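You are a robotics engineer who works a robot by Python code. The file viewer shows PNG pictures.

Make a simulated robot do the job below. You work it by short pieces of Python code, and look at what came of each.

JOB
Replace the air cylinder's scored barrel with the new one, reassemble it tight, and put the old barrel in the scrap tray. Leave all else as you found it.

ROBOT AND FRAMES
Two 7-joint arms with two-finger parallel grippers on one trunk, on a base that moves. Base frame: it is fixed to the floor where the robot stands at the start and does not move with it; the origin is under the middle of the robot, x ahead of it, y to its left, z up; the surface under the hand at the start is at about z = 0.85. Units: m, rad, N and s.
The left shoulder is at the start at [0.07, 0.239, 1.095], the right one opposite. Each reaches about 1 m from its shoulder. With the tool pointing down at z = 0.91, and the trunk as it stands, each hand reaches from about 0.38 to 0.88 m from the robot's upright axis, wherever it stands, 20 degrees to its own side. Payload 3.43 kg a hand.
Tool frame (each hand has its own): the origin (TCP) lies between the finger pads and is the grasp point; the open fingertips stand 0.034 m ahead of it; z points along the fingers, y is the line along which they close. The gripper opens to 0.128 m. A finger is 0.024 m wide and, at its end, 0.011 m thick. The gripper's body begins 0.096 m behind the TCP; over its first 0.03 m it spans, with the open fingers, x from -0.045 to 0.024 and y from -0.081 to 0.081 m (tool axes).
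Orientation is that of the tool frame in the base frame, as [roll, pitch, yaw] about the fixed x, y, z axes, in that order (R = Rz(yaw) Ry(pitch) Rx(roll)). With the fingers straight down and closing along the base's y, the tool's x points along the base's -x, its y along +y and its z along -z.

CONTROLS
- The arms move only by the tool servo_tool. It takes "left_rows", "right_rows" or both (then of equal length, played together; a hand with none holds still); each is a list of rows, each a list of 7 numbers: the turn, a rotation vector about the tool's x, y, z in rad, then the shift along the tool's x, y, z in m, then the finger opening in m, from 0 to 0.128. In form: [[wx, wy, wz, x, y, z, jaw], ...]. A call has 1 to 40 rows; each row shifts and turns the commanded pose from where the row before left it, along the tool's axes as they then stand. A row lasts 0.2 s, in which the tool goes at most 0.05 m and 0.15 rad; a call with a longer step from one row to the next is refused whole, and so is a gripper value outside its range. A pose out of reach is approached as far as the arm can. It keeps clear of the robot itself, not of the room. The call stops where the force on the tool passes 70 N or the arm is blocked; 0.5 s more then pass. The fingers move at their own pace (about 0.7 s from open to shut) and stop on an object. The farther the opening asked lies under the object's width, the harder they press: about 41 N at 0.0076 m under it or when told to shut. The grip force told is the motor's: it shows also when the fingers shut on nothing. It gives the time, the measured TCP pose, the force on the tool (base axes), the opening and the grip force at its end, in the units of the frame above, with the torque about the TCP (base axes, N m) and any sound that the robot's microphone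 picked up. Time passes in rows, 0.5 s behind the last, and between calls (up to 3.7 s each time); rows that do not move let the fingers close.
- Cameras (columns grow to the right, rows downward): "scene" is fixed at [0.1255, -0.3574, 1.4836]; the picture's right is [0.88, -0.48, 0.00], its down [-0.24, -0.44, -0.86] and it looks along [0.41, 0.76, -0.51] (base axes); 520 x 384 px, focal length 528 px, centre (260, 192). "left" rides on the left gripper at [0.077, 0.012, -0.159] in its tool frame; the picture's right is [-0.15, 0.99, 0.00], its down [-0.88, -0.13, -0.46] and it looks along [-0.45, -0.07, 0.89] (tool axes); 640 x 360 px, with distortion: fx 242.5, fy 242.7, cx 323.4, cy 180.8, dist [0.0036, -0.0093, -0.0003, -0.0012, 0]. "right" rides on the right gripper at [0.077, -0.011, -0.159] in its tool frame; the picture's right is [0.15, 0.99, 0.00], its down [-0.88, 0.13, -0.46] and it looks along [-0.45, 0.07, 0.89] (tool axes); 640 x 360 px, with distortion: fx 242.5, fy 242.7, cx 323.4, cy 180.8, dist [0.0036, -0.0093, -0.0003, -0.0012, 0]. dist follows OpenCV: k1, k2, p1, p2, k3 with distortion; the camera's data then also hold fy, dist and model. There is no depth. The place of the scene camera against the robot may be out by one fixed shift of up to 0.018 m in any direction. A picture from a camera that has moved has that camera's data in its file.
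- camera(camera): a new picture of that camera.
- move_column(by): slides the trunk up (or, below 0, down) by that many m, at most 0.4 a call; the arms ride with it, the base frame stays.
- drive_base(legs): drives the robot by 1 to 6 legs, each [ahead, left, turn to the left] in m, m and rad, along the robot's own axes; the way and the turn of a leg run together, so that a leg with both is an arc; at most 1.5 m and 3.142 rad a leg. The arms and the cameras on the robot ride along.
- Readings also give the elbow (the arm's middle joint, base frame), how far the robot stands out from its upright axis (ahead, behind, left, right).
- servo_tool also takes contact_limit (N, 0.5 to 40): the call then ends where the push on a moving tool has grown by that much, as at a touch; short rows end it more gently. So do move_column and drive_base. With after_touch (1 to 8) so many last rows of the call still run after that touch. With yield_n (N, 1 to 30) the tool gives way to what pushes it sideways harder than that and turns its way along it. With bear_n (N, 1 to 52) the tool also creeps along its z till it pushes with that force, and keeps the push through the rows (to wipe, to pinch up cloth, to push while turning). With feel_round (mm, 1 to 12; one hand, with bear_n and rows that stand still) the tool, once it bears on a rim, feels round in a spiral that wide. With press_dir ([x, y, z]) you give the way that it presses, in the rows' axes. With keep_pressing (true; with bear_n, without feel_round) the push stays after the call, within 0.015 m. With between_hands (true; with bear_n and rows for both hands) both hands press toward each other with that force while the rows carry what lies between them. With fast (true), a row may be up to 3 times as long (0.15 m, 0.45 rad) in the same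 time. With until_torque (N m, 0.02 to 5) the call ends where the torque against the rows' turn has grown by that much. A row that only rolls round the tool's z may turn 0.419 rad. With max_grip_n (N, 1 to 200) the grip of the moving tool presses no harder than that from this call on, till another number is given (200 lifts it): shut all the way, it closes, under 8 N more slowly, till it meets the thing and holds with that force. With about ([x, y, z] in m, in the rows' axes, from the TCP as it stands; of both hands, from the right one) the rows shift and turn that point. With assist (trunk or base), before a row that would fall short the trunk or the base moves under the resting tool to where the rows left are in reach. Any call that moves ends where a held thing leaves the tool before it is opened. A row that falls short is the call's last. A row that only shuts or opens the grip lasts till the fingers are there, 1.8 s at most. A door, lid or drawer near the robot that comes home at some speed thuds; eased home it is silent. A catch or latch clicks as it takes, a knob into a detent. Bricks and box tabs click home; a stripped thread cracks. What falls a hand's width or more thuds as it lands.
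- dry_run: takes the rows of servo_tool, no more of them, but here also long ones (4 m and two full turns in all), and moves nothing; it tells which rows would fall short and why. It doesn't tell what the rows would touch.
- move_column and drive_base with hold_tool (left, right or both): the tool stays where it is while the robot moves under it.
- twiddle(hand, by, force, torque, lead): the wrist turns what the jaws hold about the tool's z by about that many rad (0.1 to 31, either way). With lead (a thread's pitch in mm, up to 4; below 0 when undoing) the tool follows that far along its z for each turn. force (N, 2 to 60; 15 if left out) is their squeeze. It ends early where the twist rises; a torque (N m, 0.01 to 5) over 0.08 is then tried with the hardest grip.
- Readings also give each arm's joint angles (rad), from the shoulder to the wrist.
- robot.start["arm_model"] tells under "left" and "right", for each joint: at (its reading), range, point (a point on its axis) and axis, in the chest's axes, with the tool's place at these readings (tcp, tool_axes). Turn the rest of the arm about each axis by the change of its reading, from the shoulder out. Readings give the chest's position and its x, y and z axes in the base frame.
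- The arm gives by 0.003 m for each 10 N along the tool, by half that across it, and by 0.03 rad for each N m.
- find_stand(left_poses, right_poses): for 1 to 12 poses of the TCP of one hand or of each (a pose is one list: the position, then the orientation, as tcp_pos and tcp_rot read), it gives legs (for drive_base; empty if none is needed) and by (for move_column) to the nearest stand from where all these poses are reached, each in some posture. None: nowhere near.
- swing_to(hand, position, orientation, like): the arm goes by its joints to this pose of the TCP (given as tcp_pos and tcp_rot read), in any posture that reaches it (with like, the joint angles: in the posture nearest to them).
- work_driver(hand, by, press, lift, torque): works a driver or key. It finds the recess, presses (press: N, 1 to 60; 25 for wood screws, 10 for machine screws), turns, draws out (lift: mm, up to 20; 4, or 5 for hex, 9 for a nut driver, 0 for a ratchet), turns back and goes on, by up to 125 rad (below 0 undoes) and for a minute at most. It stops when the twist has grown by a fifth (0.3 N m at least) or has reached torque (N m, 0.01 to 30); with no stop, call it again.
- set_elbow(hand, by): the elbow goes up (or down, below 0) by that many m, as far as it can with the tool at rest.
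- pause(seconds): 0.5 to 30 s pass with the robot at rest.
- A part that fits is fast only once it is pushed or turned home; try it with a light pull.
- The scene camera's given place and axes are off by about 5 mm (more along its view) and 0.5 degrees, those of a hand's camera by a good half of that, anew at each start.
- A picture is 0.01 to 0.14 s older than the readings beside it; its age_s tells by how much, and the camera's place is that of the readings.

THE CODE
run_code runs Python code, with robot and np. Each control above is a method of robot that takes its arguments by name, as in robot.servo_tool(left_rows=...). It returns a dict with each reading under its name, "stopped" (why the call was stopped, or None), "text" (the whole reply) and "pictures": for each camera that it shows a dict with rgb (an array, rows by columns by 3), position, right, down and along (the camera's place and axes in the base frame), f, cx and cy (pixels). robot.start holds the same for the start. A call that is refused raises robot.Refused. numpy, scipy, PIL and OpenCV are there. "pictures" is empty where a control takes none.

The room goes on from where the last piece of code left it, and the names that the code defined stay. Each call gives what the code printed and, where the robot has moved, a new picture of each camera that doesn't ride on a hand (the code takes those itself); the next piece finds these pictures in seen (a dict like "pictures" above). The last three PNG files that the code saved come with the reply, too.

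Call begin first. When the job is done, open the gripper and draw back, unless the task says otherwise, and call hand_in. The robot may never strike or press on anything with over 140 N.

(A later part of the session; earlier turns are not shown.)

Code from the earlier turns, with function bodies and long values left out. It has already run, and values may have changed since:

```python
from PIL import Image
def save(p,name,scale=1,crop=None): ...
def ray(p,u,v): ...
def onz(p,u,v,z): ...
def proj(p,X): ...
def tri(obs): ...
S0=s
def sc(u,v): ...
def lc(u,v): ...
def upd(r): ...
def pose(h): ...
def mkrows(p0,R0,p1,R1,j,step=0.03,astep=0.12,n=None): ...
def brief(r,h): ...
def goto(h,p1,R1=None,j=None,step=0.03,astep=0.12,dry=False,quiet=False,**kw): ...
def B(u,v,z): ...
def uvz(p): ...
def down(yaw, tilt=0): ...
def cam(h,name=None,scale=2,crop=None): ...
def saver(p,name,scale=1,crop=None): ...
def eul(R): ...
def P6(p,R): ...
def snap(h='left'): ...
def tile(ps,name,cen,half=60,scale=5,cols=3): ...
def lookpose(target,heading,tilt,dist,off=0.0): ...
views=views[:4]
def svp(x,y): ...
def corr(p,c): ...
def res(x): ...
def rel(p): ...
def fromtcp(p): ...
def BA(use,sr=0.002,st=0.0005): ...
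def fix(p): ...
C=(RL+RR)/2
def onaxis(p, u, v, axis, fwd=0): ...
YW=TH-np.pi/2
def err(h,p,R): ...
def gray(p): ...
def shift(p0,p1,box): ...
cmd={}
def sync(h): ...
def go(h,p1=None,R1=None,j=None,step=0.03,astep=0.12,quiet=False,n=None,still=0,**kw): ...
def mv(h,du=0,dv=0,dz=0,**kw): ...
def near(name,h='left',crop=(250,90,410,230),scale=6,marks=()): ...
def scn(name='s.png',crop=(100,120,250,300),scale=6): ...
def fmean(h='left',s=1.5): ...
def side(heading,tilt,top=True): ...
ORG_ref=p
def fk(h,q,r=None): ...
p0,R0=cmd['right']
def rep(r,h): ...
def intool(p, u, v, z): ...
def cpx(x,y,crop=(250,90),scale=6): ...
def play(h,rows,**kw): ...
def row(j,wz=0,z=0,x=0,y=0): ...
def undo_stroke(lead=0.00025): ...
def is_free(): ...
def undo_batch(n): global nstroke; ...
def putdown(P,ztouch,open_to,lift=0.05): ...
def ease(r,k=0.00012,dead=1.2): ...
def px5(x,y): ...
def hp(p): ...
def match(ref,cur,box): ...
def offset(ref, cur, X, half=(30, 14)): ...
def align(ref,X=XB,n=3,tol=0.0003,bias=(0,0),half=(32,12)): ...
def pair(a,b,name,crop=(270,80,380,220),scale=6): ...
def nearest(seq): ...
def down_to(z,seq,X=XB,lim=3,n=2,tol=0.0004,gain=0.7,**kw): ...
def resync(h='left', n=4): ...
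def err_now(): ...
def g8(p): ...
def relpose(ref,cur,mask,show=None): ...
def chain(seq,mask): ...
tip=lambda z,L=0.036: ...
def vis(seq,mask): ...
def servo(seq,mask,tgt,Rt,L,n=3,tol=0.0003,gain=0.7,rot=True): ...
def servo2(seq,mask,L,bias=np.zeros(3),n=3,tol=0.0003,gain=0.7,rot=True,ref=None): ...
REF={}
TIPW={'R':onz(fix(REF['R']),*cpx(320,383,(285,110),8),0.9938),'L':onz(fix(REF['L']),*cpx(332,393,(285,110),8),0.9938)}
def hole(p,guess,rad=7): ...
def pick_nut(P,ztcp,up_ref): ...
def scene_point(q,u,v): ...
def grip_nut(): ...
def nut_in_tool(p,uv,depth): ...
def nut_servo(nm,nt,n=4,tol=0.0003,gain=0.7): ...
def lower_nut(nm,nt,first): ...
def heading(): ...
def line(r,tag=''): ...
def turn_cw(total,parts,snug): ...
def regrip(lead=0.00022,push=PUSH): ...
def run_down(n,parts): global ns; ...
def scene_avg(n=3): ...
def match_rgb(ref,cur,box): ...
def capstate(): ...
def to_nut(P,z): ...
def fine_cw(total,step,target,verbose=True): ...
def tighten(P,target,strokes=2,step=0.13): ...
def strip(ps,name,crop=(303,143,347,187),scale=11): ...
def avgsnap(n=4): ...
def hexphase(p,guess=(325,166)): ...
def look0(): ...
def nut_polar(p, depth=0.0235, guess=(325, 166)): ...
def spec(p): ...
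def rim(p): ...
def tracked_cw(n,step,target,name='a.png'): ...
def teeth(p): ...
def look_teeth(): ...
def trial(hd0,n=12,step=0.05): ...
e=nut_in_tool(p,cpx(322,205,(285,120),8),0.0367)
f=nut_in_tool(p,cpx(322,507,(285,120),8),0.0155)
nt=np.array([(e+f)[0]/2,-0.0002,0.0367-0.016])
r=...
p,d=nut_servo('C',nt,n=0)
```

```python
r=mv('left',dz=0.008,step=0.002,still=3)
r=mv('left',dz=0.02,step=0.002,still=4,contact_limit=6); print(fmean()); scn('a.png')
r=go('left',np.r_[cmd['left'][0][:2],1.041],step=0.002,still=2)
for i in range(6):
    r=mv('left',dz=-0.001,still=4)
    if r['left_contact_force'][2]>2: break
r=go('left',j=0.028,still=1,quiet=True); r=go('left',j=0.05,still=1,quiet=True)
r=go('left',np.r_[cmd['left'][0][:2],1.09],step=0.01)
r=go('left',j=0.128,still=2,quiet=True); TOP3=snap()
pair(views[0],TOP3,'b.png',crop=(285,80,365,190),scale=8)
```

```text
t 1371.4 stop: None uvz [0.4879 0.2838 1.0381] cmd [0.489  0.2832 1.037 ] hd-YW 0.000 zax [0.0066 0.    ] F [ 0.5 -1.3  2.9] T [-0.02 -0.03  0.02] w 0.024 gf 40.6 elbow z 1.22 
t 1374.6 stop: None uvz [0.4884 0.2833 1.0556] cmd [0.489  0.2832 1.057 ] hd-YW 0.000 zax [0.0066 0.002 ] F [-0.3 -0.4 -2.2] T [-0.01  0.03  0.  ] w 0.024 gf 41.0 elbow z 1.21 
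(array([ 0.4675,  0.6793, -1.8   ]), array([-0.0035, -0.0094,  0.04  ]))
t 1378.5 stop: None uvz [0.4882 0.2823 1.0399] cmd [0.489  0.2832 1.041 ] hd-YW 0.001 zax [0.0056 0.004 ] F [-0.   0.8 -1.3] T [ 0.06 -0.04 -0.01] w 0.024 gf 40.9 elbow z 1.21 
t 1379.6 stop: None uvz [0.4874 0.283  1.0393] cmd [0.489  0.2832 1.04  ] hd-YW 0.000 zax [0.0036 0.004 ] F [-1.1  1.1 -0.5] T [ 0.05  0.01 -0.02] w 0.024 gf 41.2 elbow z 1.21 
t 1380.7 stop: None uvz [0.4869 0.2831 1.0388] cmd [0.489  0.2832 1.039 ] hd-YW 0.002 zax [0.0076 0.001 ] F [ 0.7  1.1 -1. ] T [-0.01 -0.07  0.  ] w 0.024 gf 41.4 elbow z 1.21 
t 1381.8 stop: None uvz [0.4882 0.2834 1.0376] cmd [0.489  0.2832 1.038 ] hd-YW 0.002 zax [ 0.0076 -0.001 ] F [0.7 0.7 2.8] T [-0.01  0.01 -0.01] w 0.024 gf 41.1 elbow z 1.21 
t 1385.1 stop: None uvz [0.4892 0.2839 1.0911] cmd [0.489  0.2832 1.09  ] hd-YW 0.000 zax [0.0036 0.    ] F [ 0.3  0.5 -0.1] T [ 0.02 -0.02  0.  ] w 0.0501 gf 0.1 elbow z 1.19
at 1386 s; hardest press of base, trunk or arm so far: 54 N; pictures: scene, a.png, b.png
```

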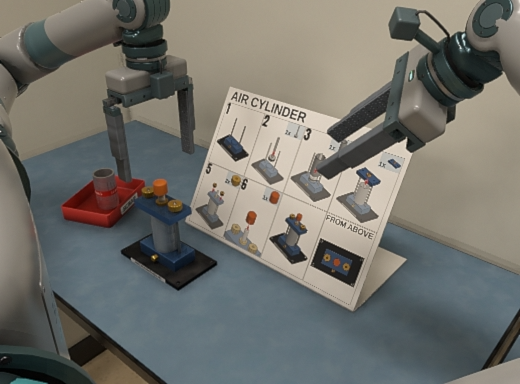

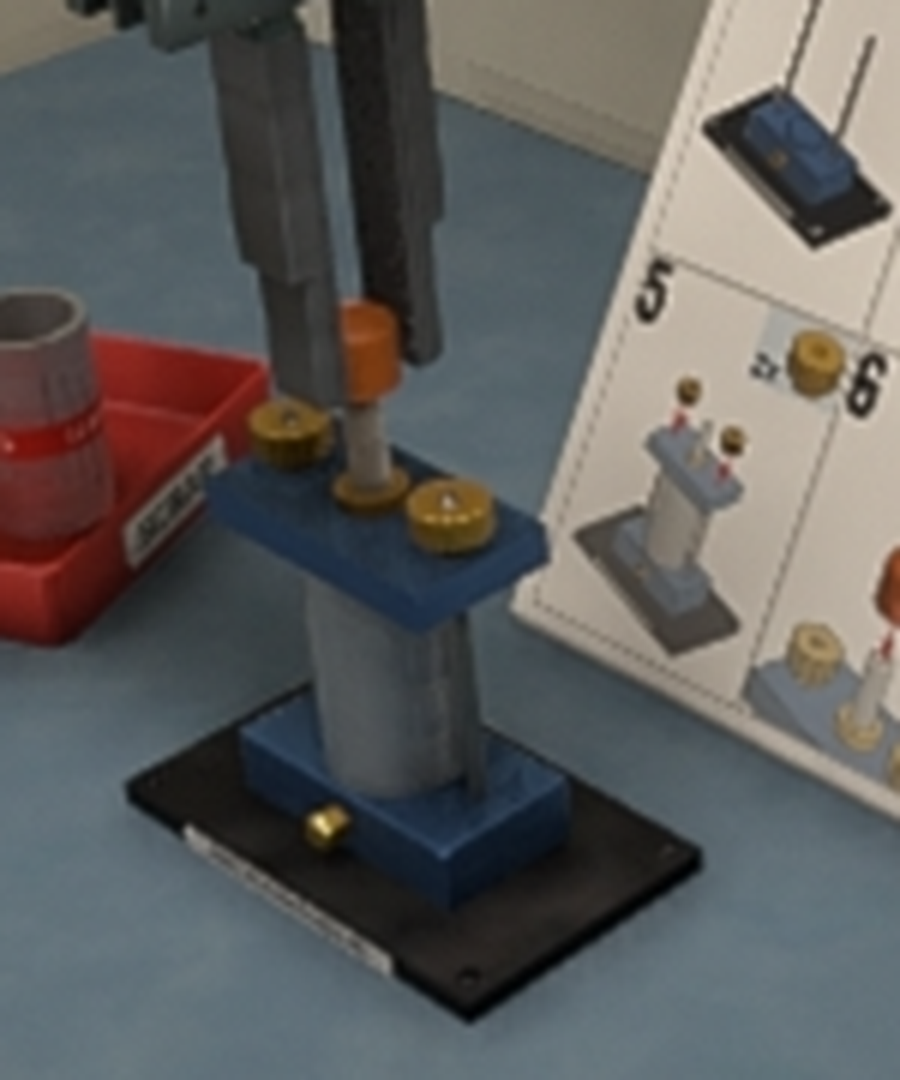

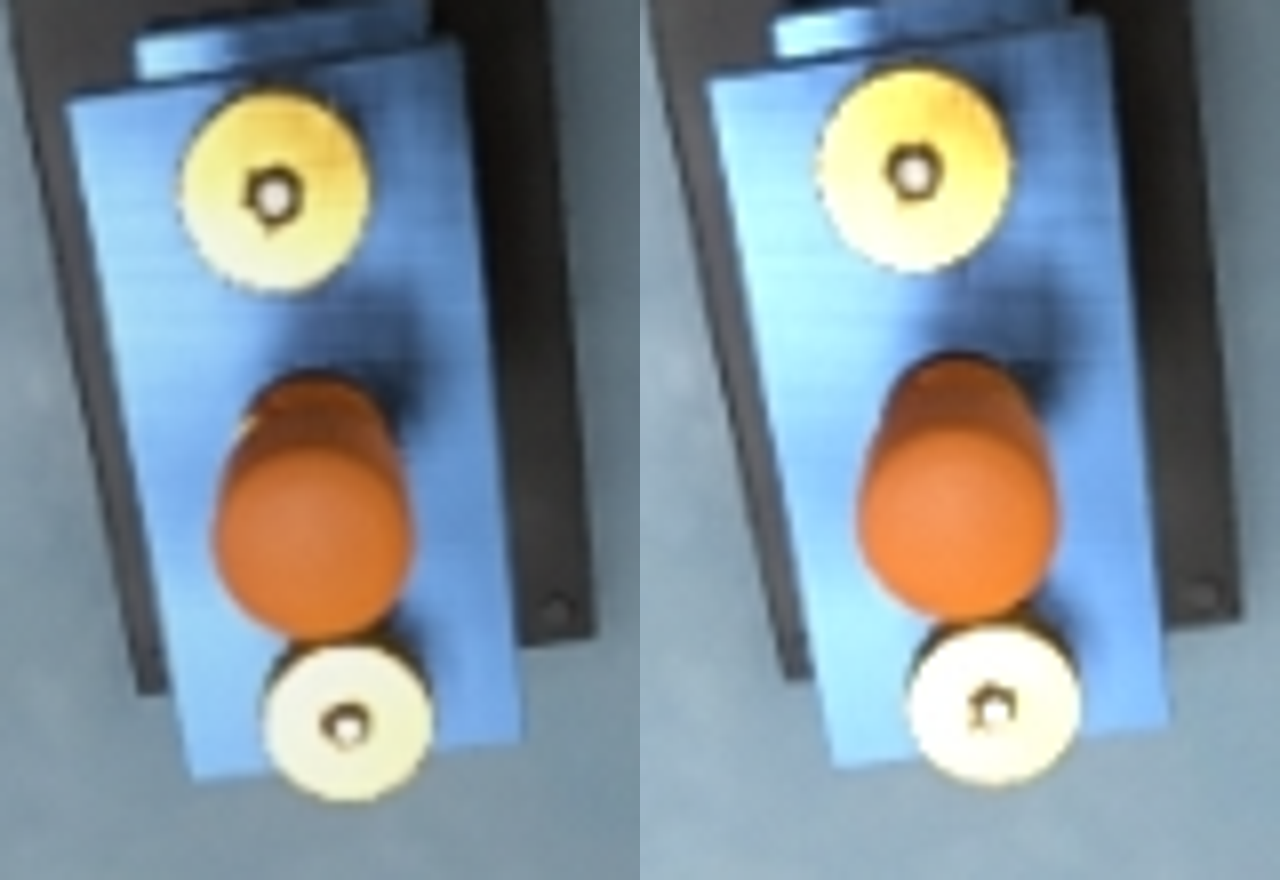

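```python
r=go('left',B(0.45,0.45,1.16),down(YW))
LF=snap(); save(LF,'l.png',2)
sync('right')
r=go('right',[0.6756,0.0742,1.245],down(0.0),j=0.128,still=2)
RF=snap('right')
T=Image.new('RGB',(1280,360)); T.paste(Image.fromarray(R0['rgb']) if isinstance(R0,dict) else Image.fromarray(np.zeros((360,640,3),np.uint8)),(0,0)); T.paste(Image.fromarray(RF['rgb']),(640,0)); T.save('b.png')
r=upd(robot.pause(seconds=3))
s=scene_avg(4)
for nm,box in [('orange cap',(150,176,170,198)),('right nut',(167,198,184,213)),('left nut',(140,185,153,198)),('cap right',(182,211,195,219)),('plate',(118,244,135,260)),('tray',(58,198,90,226)),('board',(226,86,310,125))]:
    print(nm,*match_rgb(S0,s,box))
pair(S0,s,'a.png',crop=(50,135,230,300),scale=4)
```

```text
t 1388.3 stop: None uvz [0.4474 0.4504 1.1617] cmd [0.45 0.45 1.16] hd-YW 0.000 zax [ 0.0026 -0.003 ] F [-1.3 -0.5 -0.3] T [-0.01  0.01  0.  ] w 0.128 gf 0.0 elbow z 1.36 
t 1390.8 stop: None uvz [ 0.6578 -0.1677  1.244 ] cmd [ 0.6588 -0.1671  1.245 ] hd-YW 1.216 zax [ 0.0021 -0.0001] F [-0.5 -0.7  0.2] T [0. 0. 0.] w 0.1281 gf 0.0 elbow z 1.38 
orange cap [-0.06  0.14] 0.98
right nut [-0.06  0.1 ] 0.97
left nut [-0.12 -0.01] 0.96
cap right [-0.2   0.03] 0.98
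plate [ 0.   -0.03] 1.0
tray [ 0.04 -0.06] 0.98
board [-0.    0.01] 0.99
at 1394 s; hardest press of base, trunk or arm so far: 54 N; pictures: scene, l.png, b.png, a.png
```

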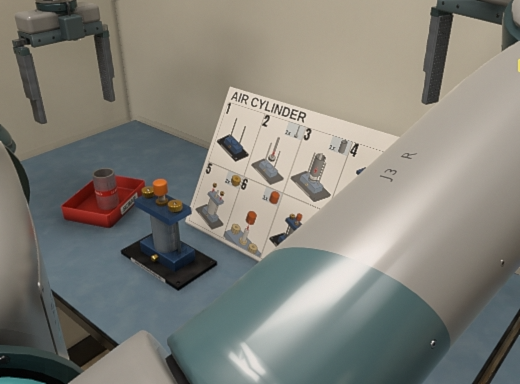

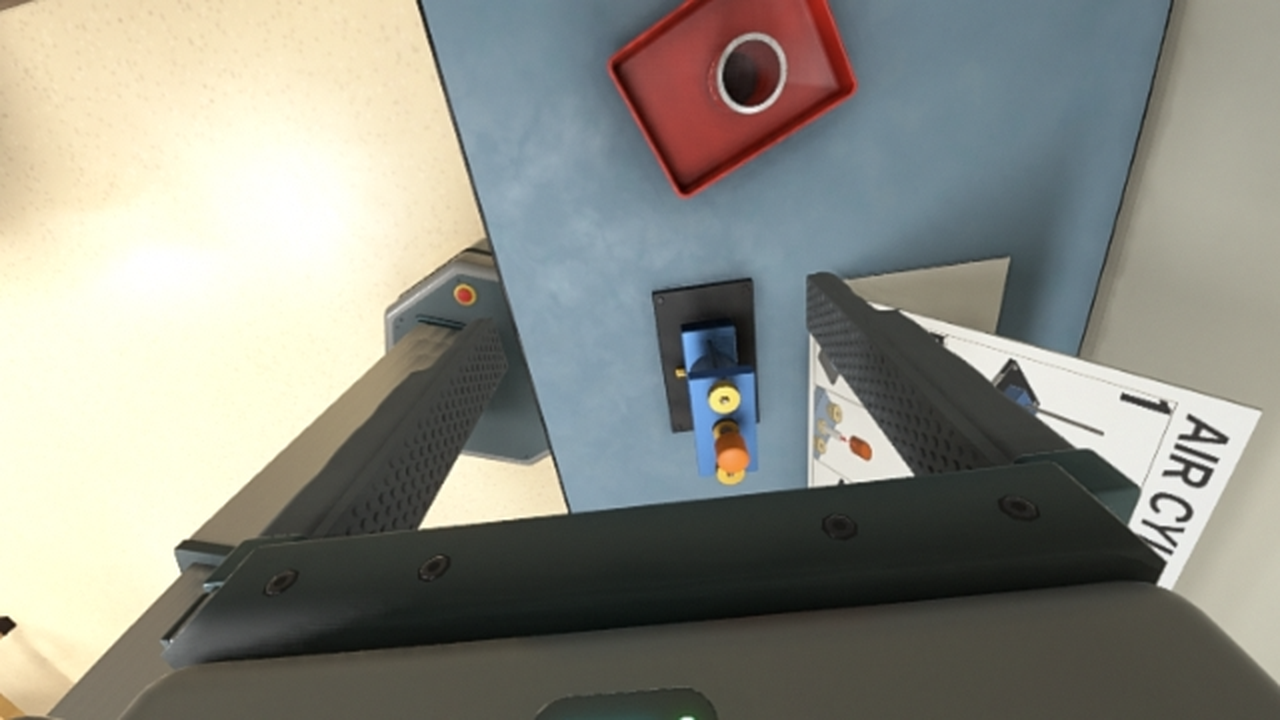

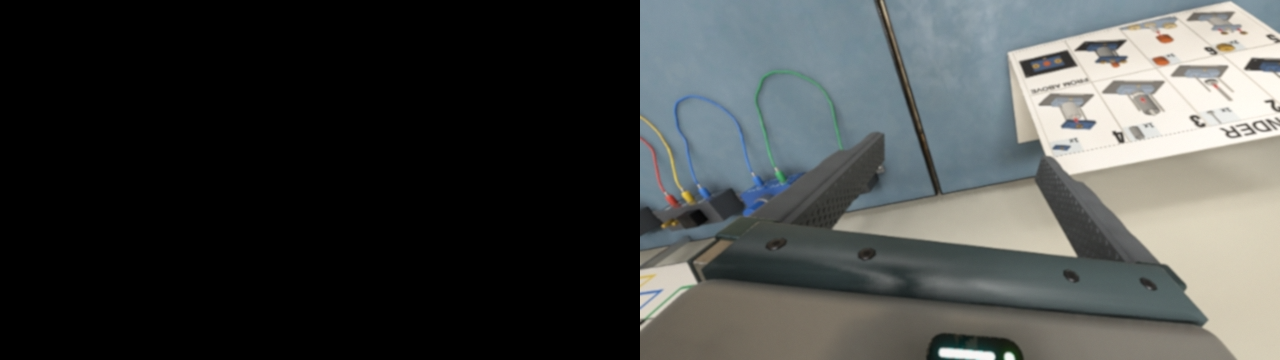

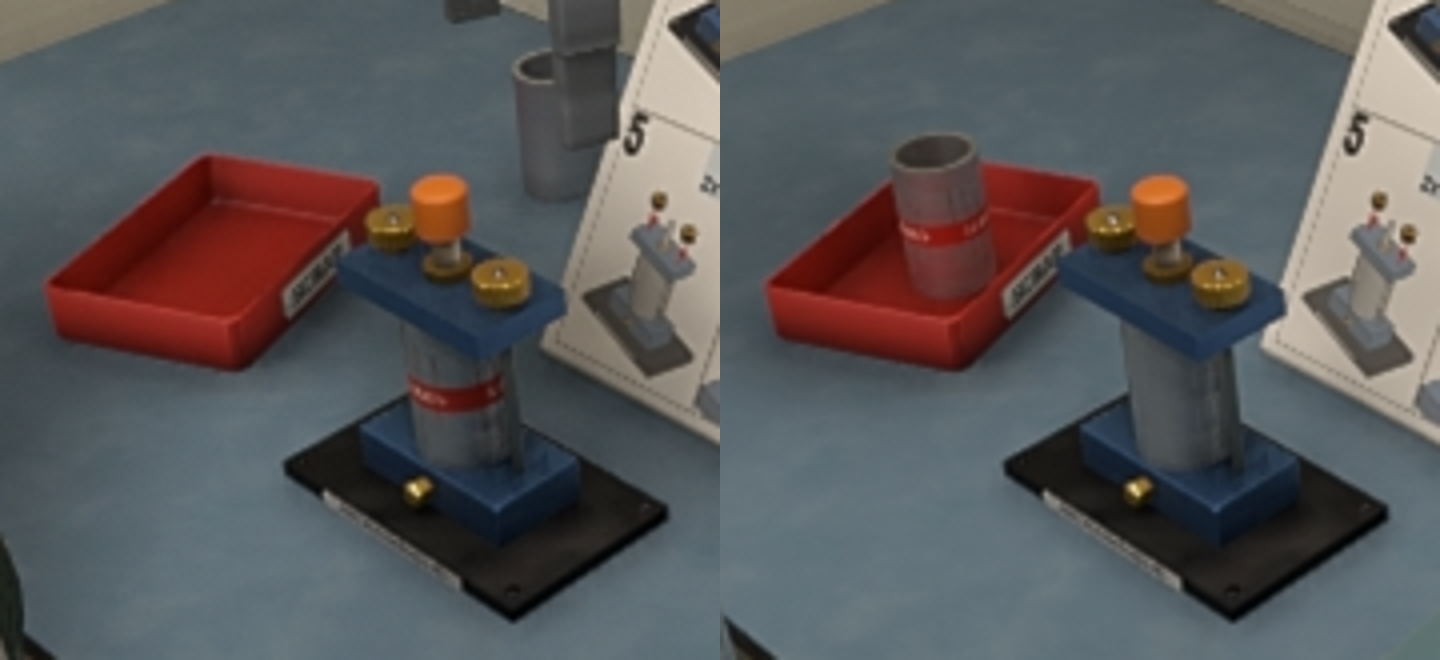

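Request:
hand_in()

```text
Handed in.
```

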